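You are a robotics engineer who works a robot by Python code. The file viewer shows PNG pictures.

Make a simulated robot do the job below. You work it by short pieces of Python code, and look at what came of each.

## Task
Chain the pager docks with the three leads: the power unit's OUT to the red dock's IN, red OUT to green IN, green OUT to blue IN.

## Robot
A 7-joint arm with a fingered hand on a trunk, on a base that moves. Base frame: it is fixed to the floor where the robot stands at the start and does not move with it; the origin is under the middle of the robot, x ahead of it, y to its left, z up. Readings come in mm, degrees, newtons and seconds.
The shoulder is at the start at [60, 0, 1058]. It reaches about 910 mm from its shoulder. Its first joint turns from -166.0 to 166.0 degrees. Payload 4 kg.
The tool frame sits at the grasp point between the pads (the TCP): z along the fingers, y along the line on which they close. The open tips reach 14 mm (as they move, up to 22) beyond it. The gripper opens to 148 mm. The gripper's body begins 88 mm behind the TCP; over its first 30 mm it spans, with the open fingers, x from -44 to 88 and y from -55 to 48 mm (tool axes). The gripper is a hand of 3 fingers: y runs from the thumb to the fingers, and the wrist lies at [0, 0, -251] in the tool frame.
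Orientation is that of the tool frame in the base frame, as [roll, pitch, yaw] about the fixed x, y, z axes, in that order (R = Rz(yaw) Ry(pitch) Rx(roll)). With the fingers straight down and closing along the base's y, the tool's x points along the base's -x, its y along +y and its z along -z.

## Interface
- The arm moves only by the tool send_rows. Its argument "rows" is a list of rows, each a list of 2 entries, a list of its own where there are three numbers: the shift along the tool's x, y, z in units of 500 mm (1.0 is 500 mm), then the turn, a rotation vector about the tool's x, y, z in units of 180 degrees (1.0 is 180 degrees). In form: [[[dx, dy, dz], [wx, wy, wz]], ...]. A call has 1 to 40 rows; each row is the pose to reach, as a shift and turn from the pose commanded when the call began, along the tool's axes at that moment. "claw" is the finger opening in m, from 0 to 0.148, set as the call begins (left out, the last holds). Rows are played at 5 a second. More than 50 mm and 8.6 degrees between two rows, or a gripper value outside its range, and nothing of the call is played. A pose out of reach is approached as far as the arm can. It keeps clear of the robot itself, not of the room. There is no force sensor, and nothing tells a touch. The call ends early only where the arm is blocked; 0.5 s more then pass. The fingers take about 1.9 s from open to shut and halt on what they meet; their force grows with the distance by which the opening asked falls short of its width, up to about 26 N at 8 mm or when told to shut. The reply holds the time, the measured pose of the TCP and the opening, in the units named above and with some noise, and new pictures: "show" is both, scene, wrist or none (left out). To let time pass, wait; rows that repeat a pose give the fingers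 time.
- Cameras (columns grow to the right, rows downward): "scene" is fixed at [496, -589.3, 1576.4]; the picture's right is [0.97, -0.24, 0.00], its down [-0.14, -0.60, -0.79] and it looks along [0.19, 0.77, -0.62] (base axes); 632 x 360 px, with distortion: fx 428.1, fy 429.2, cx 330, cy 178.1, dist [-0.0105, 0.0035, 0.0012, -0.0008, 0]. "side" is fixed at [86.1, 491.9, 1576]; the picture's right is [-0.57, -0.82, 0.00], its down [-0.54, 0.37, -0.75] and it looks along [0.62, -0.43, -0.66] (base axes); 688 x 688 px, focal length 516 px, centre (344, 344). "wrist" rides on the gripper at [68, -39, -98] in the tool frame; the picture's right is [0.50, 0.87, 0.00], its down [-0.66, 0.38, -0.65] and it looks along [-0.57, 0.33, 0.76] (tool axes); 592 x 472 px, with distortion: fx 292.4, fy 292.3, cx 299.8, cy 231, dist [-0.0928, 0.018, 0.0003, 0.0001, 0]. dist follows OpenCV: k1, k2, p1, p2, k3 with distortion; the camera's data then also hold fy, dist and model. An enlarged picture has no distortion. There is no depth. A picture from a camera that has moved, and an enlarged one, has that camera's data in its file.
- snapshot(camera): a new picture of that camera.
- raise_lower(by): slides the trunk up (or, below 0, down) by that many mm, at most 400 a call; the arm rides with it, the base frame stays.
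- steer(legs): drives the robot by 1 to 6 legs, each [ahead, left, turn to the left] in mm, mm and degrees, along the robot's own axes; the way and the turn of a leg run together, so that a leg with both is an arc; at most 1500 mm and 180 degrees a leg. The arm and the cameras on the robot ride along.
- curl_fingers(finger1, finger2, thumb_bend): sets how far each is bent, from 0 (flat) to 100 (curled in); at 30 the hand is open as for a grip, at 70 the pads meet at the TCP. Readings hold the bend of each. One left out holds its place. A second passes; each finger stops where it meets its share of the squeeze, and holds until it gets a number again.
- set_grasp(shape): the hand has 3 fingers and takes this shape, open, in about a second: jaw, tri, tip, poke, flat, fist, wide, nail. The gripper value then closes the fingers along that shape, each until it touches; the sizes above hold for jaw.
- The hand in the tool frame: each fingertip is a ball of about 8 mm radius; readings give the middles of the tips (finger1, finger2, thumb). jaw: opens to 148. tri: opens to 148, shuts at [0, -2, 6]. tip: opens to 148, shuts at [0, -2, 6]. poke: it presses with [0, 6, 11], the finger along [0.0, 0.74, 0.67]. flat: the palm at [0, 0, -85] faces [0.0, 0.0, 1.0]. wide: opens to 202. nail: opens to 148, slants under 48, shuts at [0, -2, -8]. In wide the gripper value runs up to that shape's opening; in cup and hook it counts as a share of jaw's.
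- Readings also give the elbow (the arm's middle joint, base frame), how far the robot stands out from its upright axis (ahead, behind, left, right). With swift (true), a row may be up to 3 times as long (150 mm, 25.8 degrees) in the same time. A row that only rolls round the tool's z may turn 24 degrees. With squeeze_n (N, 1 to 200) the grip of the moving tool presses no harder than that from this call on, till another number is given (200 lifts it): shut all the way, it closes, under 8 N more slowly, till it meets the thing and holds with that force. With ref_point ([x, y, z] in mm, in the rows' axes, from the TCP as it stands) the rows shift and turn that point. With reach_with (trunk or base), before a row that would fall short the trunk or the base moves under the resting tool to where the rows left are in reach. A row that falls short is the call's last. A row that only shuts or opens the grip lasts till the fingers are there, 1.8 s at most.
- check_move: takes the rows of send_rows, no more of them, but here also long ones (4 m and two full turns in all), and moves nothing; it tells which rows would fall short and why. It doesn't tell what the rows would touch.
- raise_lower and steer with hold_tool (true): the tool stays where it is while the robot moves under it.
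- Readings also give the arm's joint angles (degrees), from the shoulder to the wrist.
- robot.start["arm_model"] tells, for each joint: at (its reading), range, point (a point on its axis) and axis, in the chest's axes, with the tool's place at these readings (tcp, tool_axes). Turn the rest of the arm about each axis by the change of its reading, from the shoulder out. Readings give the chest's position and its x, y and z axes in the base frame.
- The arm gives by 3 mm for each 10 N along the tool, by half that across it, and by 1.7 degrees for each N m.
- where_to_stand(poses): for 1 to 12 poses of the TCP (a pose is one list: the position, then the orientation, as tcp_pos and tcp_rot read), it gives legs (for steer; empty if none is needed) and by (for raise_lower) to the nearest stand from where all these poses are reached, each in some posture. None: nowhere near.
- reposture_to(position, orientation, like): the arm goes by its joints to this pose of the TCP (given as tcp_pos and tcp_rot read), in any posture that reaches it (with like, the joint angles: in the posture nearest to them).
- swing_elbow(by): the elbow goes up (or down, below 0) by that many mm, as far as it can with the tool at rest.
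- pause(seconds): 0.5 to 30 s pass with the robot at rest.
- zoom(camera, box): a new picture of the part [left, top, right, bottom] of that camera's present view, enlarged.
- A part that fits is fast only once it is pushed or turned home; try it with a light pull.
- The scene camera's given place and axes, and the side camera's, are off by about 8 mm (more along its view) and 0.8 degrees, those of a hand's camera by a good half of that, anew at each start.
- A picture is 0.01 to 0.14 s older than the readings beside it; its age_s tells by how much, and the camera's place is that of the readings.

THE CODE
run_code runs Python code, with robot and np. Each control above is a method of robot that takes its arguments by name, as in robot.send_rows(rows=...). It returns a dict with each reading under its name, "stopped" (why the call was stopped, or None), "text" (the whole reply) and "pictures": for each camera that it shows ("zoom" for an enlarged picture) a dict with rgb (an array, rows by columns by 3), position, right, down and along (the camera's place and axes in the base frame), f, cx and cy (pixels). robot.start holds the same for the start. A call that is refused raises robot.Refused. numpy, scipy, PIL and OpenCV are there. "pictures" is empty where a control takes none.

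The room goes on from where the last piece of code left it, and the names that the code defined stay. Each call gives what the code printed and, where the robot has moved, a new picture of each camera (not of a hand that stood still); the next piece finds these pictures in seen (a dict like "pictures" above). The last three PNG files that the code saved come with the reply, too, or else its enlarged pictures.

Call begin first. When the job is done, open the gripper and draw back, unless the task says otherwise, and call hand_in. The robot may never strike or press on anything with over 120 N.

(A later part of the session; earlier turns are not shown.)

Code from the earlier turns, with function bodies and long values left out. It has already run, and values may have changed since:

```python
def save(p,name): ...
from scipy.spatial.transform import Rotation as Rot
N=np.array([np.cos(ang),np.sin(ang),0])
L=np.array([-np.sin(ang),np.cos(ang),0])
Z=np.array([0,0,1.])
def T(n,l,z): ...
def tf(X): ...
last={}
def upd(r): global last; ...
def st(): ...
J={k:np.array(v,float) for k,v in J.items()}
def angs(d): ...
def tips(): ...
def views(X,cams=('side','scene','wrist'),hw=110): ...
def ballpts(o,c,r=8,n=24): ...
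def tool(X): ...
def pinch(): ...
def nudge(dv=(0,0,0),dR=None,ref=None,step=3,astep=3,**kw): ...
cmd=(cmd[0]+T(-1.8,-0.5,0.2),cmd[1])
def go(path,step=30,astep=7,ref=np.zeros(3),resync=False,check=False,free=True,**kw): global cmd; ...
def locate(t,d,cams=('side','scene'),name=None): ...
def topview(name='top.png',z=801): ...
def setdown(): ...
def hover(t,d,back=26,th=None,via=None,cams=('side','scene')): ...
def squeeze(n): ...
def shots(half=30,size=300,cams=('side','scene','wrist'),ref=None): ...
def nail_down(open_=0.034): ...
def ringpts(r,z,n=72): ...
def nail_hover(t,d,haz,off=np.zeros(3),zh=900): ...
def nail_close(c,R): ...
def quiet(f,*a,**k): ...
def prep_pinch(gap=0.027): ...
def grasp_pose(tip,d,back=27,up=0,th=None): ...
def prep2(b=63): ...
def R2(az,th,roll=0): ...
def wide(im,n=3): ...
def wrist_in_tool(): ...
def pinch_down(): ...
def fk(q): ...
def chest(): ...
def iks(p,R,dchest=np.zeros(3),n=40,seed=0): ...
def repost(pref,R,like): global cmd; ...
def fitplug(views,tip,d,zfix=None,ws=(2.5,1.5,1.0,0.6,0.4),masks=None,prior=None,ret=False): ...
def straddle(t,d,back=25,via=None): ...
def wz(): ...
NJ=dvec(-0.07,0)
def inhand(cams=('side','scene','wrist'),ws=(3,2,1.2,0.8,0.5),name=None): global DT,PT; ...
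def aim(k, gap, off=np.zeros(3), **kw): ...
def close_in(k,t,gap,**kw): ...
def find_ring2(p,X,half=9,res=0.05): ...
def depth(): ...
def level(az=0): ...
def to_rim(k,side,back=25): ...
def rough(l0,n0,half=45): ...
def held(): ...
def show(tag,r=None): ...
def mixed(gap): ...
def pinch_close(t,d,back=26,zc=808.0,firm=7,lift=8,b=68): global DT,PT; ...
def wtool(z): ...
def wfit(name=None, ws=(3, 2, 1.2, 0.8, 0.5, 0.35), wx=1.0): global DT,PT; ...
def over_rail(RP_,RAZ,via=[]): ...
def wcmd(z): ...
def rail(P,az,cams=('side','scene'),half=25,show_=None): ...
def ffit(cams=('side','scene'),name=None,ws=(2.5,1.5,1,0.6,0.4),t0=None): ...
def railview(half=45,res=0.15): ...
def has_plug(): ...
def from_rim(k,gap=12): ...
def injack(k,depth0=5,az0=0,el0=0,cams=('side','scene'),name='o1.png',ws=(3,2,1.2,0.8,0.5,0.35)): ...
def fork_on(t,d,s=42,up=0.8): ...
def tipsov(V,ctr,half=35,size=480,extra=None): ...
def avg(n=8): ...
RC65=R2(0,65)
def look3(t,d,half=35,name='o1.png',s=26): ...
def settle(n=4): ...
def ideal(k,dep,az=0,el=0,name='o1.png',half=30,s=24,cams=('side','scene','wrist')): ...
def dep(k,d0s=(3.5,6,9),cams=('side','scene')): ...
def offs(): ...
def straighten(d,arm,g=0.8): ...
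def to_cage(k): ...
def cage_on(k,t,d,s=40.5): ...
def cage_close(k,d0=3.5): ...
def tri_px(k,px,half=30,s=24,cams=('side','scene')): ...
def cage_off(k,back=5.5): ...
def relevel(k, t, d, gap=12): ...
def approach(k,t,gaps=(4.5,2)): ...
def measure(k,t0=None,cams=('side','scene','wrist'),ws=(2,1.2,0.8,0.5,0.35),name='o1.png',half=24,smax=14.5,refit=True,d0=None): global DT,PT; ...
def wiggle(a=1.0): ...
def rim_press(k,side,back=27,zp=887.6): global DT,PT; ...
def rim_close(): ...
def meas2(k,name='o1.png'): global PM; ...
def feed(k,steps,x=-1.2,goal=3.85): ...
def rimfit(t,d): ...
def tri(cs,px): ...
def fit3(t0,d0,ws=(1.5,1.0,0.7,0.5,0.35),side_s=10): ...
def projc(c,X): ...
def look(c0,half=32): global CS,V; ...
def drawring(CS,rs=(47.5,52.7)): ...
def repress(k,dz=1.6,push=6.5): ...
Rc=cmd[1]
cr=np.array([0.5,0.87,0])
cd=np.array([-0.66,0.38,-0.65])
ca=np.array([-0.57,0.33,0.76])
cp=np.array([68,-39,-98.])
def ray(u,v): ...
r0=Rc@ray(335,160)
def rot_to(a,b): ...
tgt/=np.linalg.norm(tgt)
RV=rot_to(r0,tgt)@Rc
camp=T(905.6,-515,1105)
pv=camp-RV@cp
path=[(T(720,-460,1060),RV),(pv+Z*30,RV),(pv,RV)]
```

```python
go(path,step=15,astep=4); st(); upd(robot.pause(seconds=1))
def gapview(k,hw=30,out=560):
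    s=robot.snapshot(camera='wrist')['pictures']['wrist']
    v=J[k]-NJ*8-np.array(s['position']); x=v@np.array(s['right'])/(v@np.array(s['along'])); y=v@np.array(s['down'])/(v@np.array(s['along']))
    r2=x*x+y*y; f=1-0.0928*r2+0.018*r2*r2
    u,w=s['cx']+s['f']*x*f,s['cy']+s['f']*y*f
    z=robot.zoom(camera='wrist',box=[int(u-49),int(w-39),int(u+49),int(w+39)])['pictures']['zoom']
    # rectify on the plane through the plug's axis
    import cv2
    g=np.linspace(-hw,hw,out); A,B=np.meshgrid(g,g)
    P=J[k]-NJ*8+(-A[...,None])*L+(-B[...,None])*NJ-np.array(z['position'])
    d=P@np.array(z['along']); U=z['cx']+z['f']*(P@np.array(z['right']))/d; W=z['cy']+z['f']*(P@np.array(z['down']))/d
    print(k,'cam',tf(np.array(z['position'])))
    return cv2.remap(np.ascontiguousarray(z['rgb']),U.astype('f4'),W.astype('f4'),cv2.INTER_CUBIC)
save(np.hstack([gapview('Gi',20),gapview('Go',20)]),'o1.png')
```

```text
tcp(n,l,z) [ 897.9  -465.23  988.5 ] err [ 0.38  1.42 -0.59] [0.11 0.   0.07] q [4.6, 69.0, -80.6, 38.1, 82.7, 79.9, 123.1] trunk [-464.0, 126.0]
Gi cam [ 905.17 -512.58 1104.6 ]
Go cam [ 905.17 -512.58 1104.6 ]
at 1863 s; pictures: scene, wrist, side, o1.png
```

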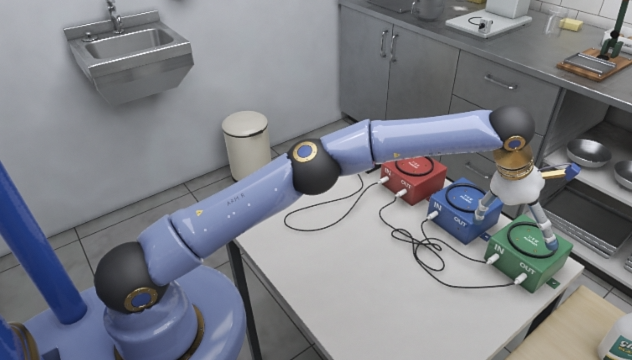

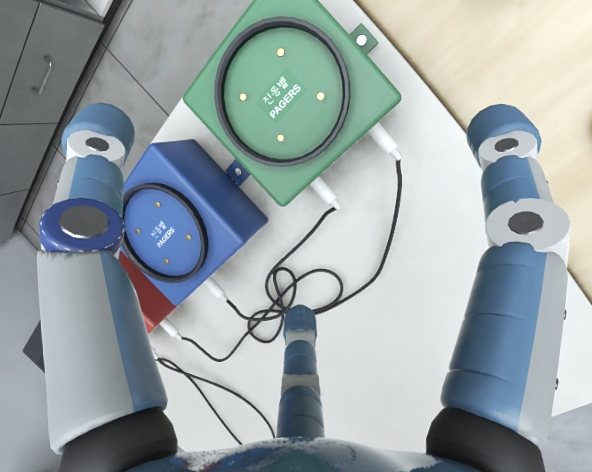

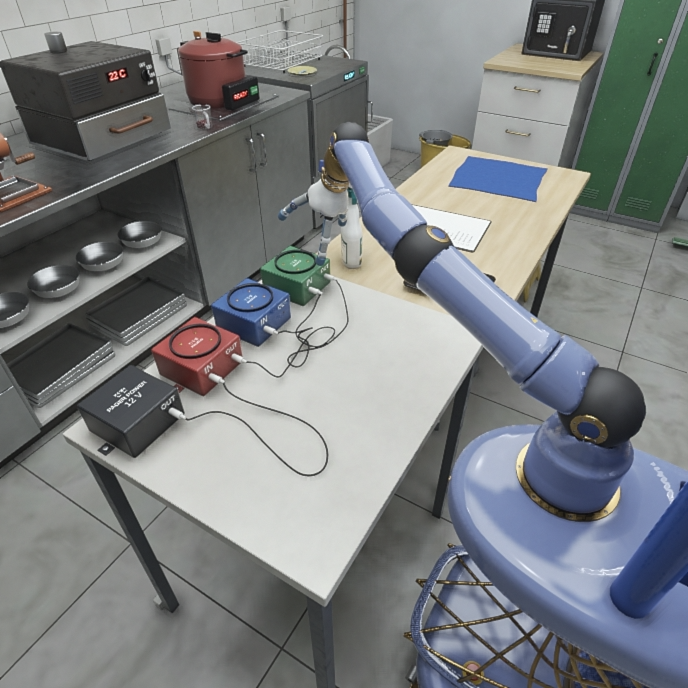

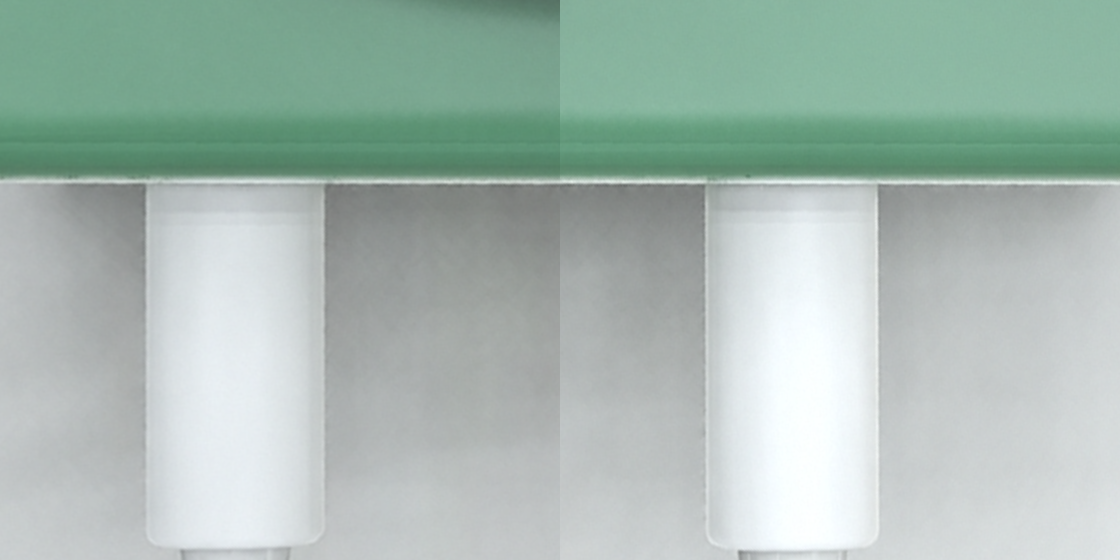

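```python
ims=[]
go([(pv-N*3,RV)],step=10); upd(robot.pause(seconds=0.5))
ims+= [gapview('Gi',22,420),gapview('Go',22,420)]
p2=pv-N*3+L*270
print(go([(p2,RV),(p2+L*190,RV)],step=15,check=True))
go([(p2,RV)],step=15); st(); upd(robot.pause(seconds=0.5))
ims+= [gapview('Ro',22,420),gapview('Bi',22,420)]
go([(p2+L*170,RV)],step=15); st(); upd(robot.pause(seconds=0.5))
ims+= [gapview('Po',22,420),gapview('Ri',22,420)]
save(np.vstack([np.hstack([ims[4],ims[5],ims[2]]),np.hstack([ims[3],ims[0],ims[1]])]),'o1.png')
```

```text
Gi cam [ 902.66 -514.53 1106.8 ]
Go cam [ 902.66 -514.53 1106.8 ]
every row is in reach
fingertips at the last pose, as now bent (base frame): [[833.0, 275.0, 981.0], [752.0, 390.0, 957.0], [881.0, 406.0, 1016.0]]
tcp(n,l,z) [ 895.46 -197.82  990.3 ] err [ 0.8  -0.52  0.76] [-0.17 -0.05  0.  ] q [-36.3, 67.6, -89.8, 66.5, 77.9, 75.6, 133.9] trunk [-464.0, 126.0]
Ro cam [ 901.38 -245.   1105.4 ]
Bi cam [ 901.38 -245.   1105.4 ]
tcp(n,l,z) [893.49 -26.94 988.8 ] err [-0.68  0.13 -0.37] [-0.05  0.04  0.06] q [-47.2, 70.9, -91.8, 55.3, 74.6, 77.6, 156.0] trunk [-464.0, 126.0]
Po cam [ 900.05  -74.42 1104.3 ]
Ri cam [ 900.05  -74.42 1104.3 ]
at 1872 s; pictures: scene, wrist, side, o1.png
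```

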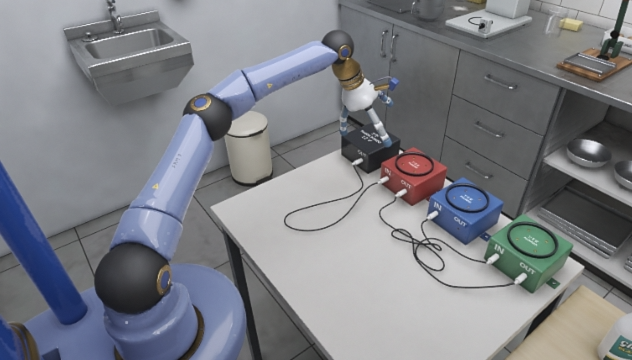

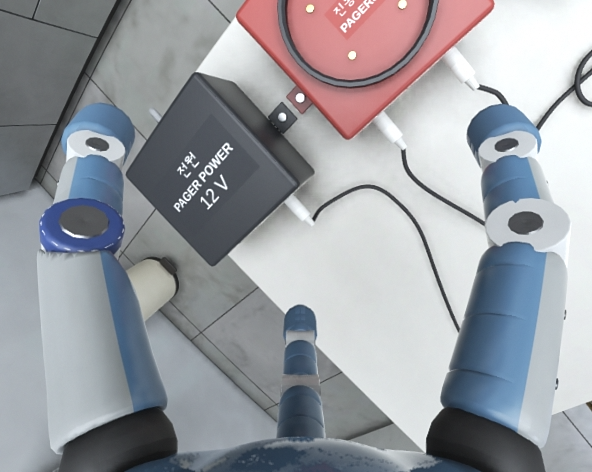

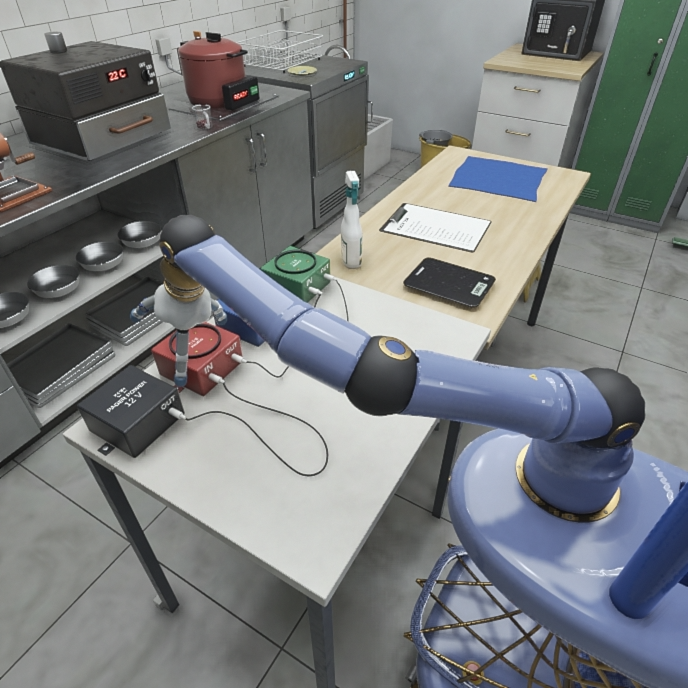

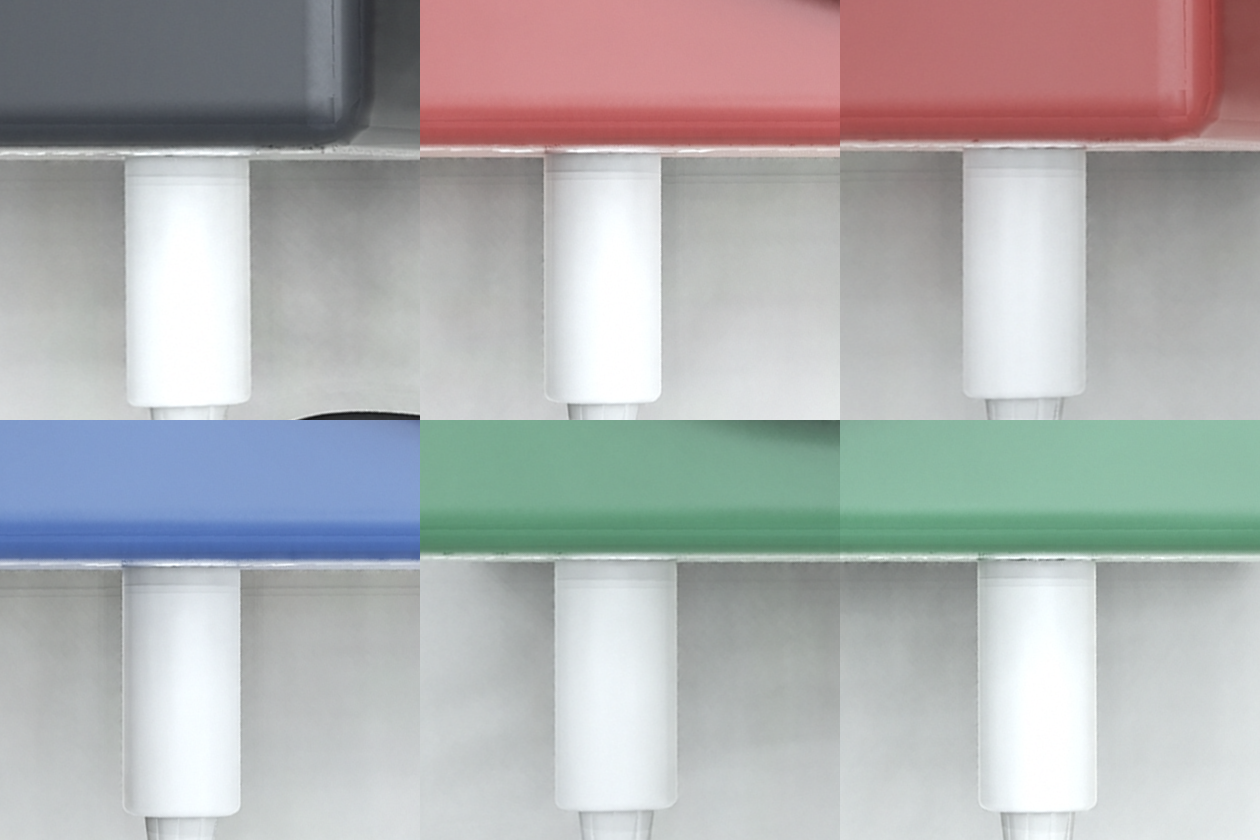

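```python
path=[(T(820,-80,1040),RV),(T(660,-250,1060),RV)]
t=go(path,step=15,check=True); print(t)
if 'every row' in t:
    go(path,step=15); st(); upd(robot.pause(seconds=2))
for kk in ('Po','Ri','Ro','Gi','Go','Bi'):
    try: injack(kk,9.3,0,0,name=None)
    except Exception as e: print(kk,e)
save(robot.snapshot(camera='side')['pictures']['side']['rgb'],'o1.png')
```

```text
every row is in reach
fingertips at the last pose, as now bent (base frame): [[718.0, -42.0, 1051.0], [637.0, 73.0, 1027.0], [766.0, 89.0, 1086.0]]
tcp(n,l,z) [ 660.1  -251.43 1059.8 ] err [ 0.08 -1.07 -0.15] [ 0.06 -0.15  0.1 ] q [-66.3, 51.5, -114.5, 114.5, 63.8, 75.6, 106.3] trunk [-464.0, 126.0]
Po depth 8.96 az,el [-0.5 -2.7] axis at the face [-0.   -0.02  0.09]
Ri depth 9.25 az,el [ 0.3 -0.2] axis at the face [0.   0.02 0.02]
Ro depth 9.55 az,el [-0.6  0.8] axis at the face [-0.   -0.01  0.06]
Gi depth 9.36 az,el [-0.3  0.1] axis at the face [-0.   -0.03  0.02]
Go depth 9.01 az,el [ 0.  -0.6] axis at the face [-0.   -0.07  0.07]
Bi depth 9.24 az,el [ 0.2 -0.1] axis at the face [-0.   -0.04  0.02]
at 1879 s; pictures: scene, wrist, side, o1.png
```

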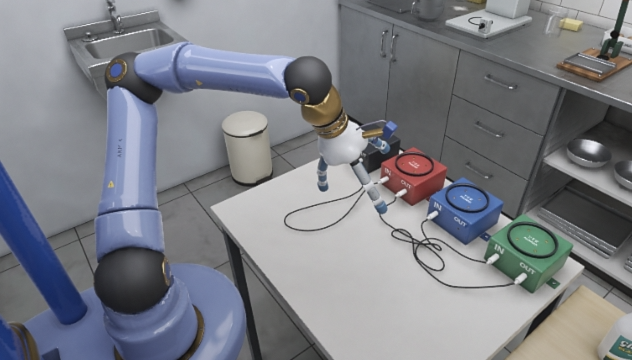

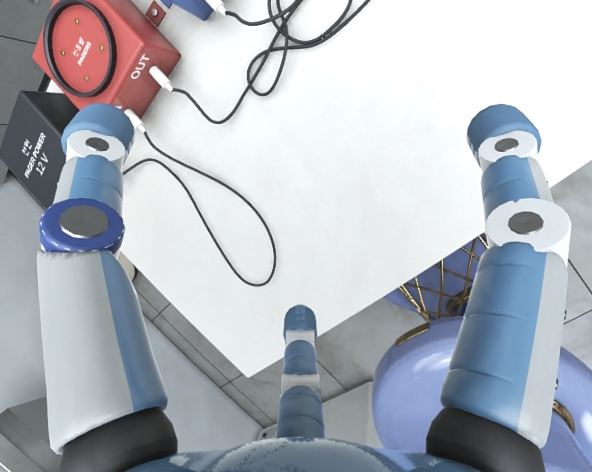

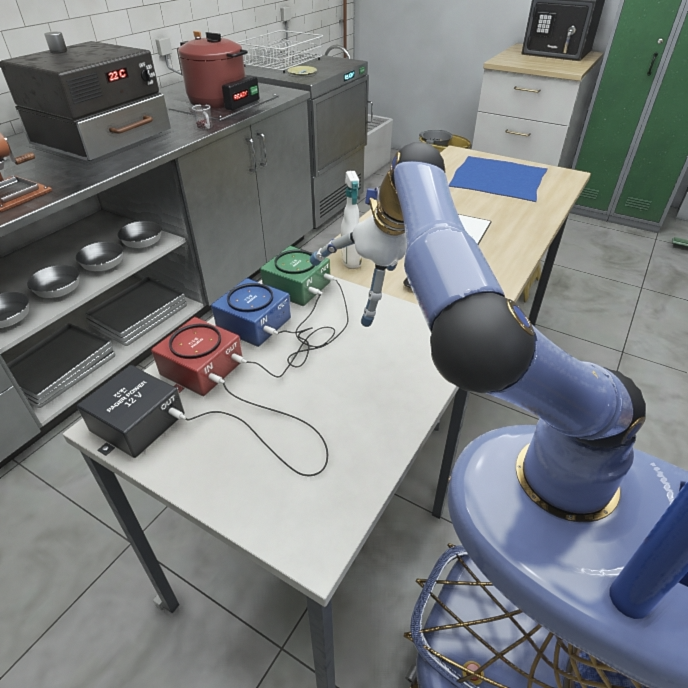

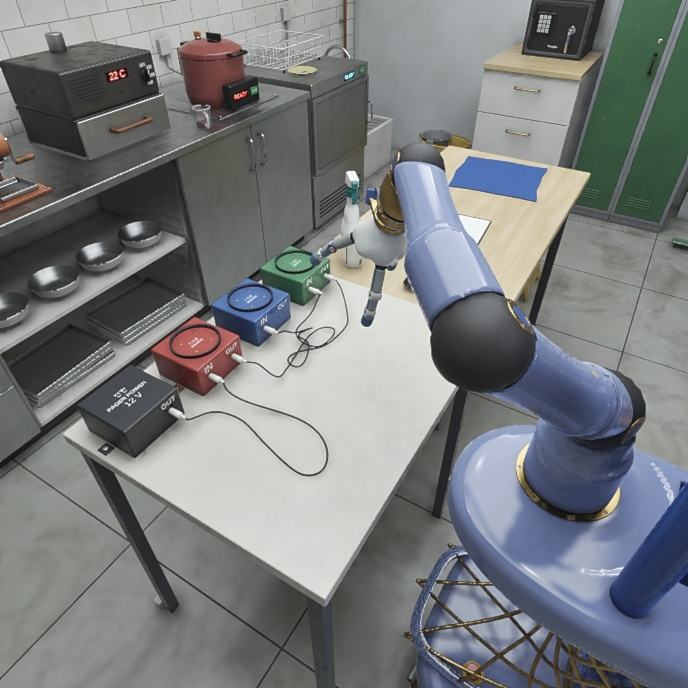

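```python
path=[(T(600,-380,1070),RV)]
t=go(path,step=15,check=True); print(t)
if 'every row' in t:
    go(path,step=15); st(); upd(robot.pause(seconds=1))
_=injack('Po',9.3,0,0)
```

```text
every row is in reach
fingertips at the last pose, as now bent (base frame): [[716.0, -185.0, 1061.0], [635.0, -70.0, 1037.0], [764.0, -54.0, 1096.0]]
tcp(n,l,z) [ 598.34 -379.58 1070.1 ] err [-1.25  0.31  0.07] [-0.11  0.03  0.06] q [-51.5, 39.0, -114.6, 115.4, 57.6, 73.7, 88.6] trunk [-464.0, 126.0]
Po depth 12.54 az,el [6.3 8.3] axis at the face [0.   0.03 0.  ]
at 1882 s; pictures: scene, wrist, side, o1.png
```

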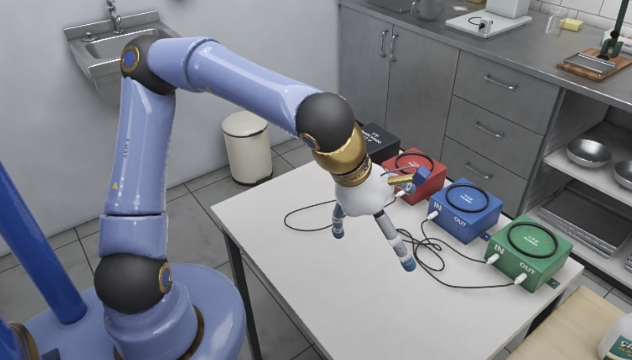

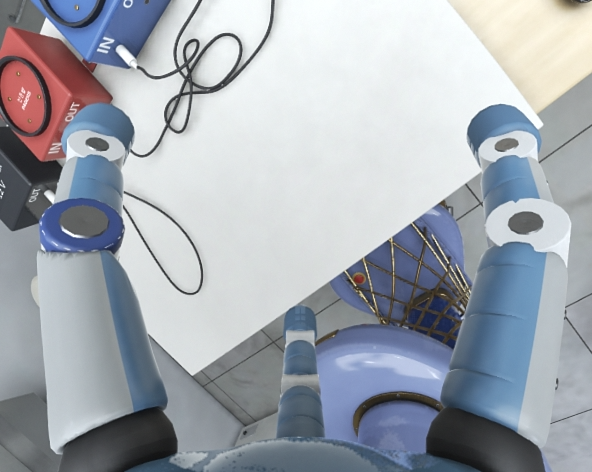

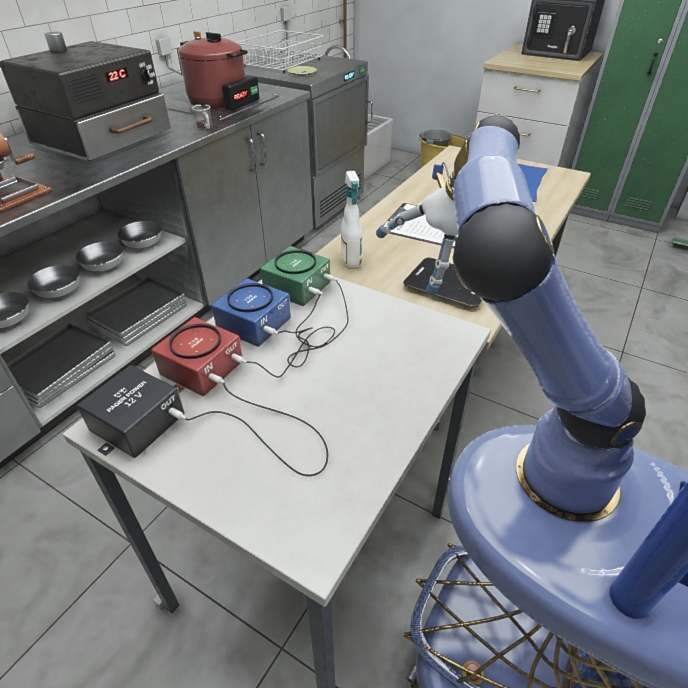

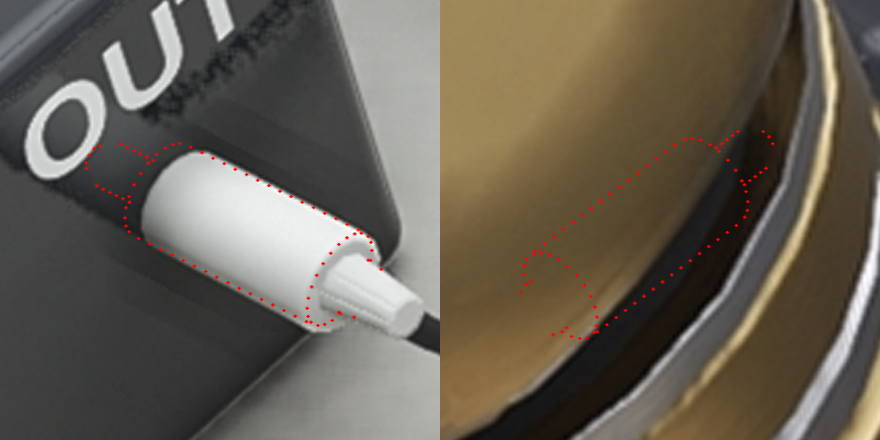

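```python
path=[(T(636,-500,1045),RC65)]
t=go(path,step=12,astep=4,check=True); print(t)
if 'every row' in t:
    go(path,step=12,astep=4); st(); upd(robot.pause(seconds=1))
ims=[]
for kk in ('Po','Ri','Ro','Gi','Go','Bi'):
    ims.append(injack(kk,9.3,0,0,name=None)[2])
import cv2
save(cv2.resize(np.hstack([np.vstack(ims[:3]),np.vstack(ims[3:])]),None,fx=0.7,fy=0.7,interpolation=cv2.INTER_AREA),'o1.png')
```

```text
every row is in reach
fingertips at the last pose, as now bent (base frame): [[802.0, -269.0, 1004.0], [744.0, -138.0, 1005.0], [821.0, -182.0, 1118.0]]
tcp(n,l,z) [ 634.91 -499.53 1044.6 ] err [-0.81  0.35 -0.3 ] [ 0.   -0.    0.21] q [1.7, 25.4, -68.8, 123.1, 100.9, 74.5, 54.3] trunk [-464.0, 126.0]
Po depth 9.25 az,el [ 0.7 -0.4] axis at the face [0.   0.04 0.07]
Ri depth 9.24 az,el [ 0.3 -0.2] axis at the face [0.   0.02 0.03]
Ro depth 9.55 az,el [-0.7  0.8] axis at the face [-0.   -0.01  0.06]
Gi depth 9.37 az,el [-0.3  0.1] axis at the face [-0.   -0.03  0.02]
Go depth 9.00 az,el [ 0.  -0.6] axis at the face [-0.   -0.07  0.07]
Bi depth 9.23 az,el [ 0.2 -0.2] axis at the face [-0.   -0.04  0.01]
at 1886 s; pictures: scene, wrist, side, o1.png
```

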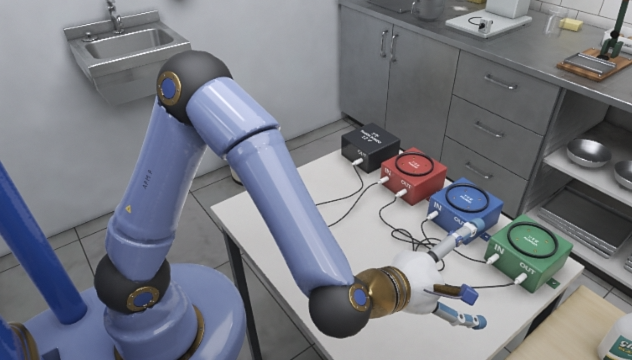

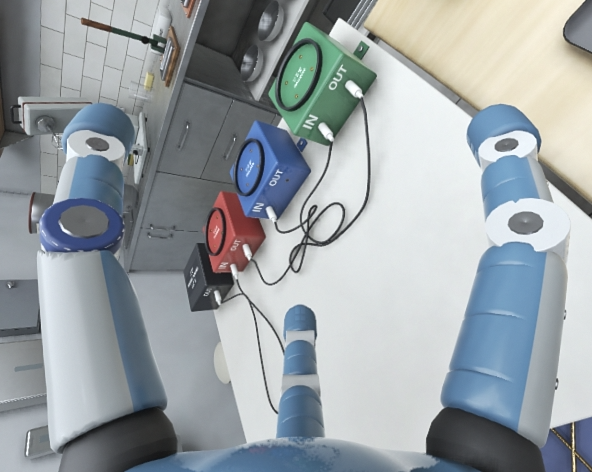

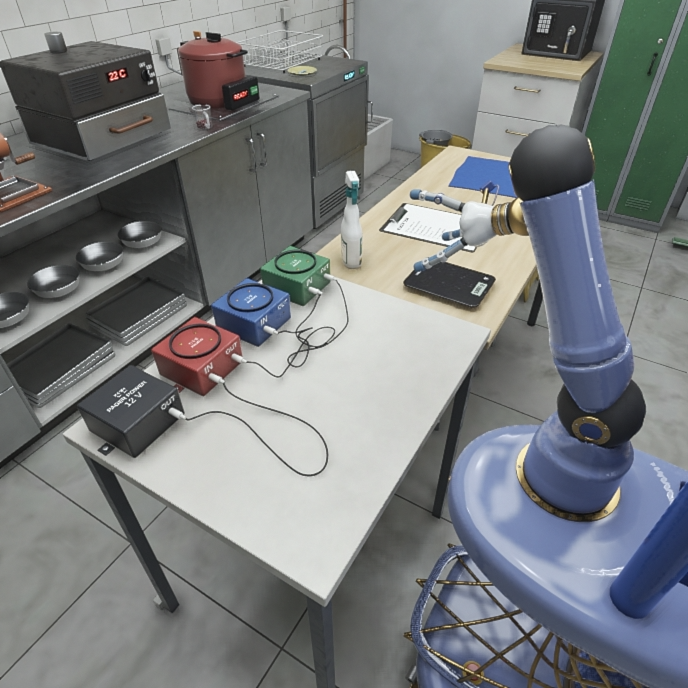

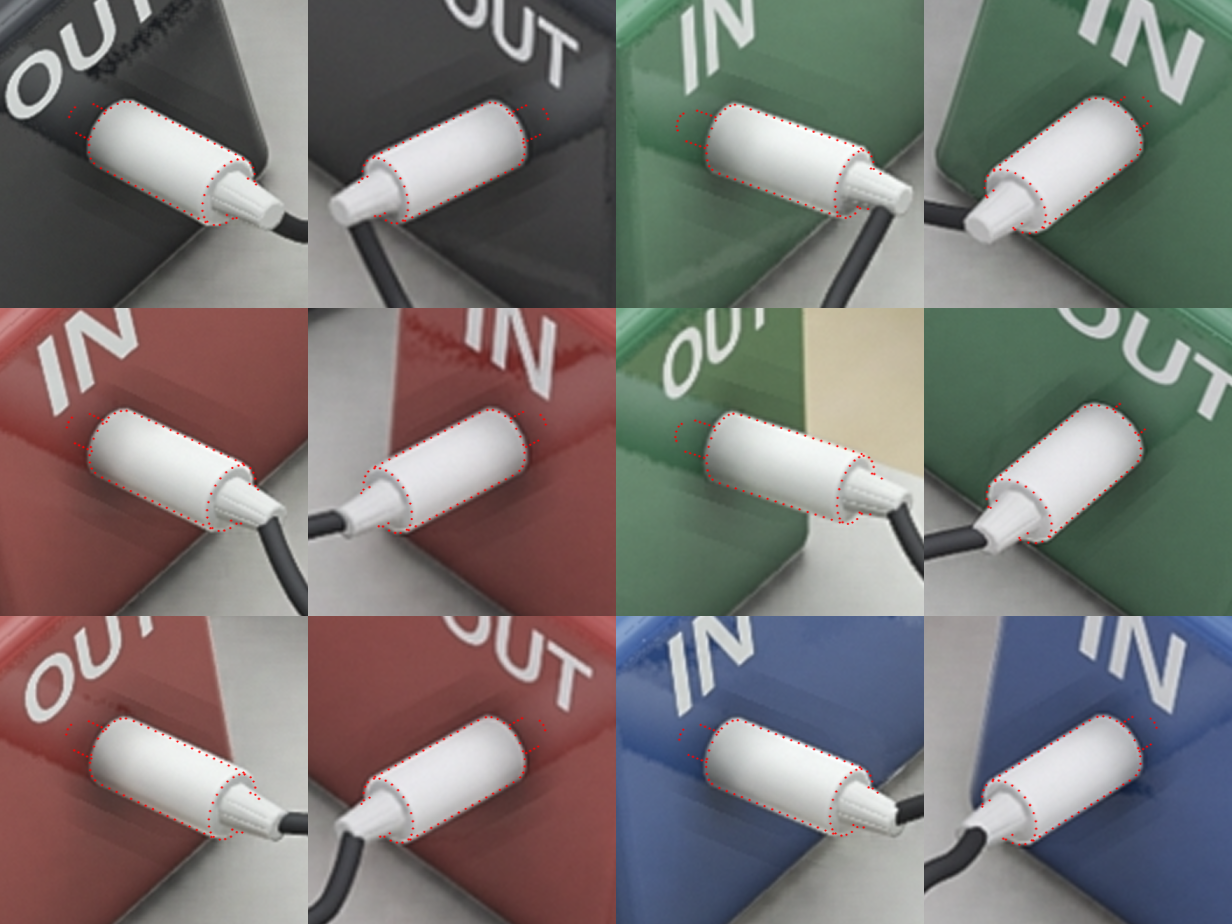

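Request:
hand_in()

```text
Handed in.
```

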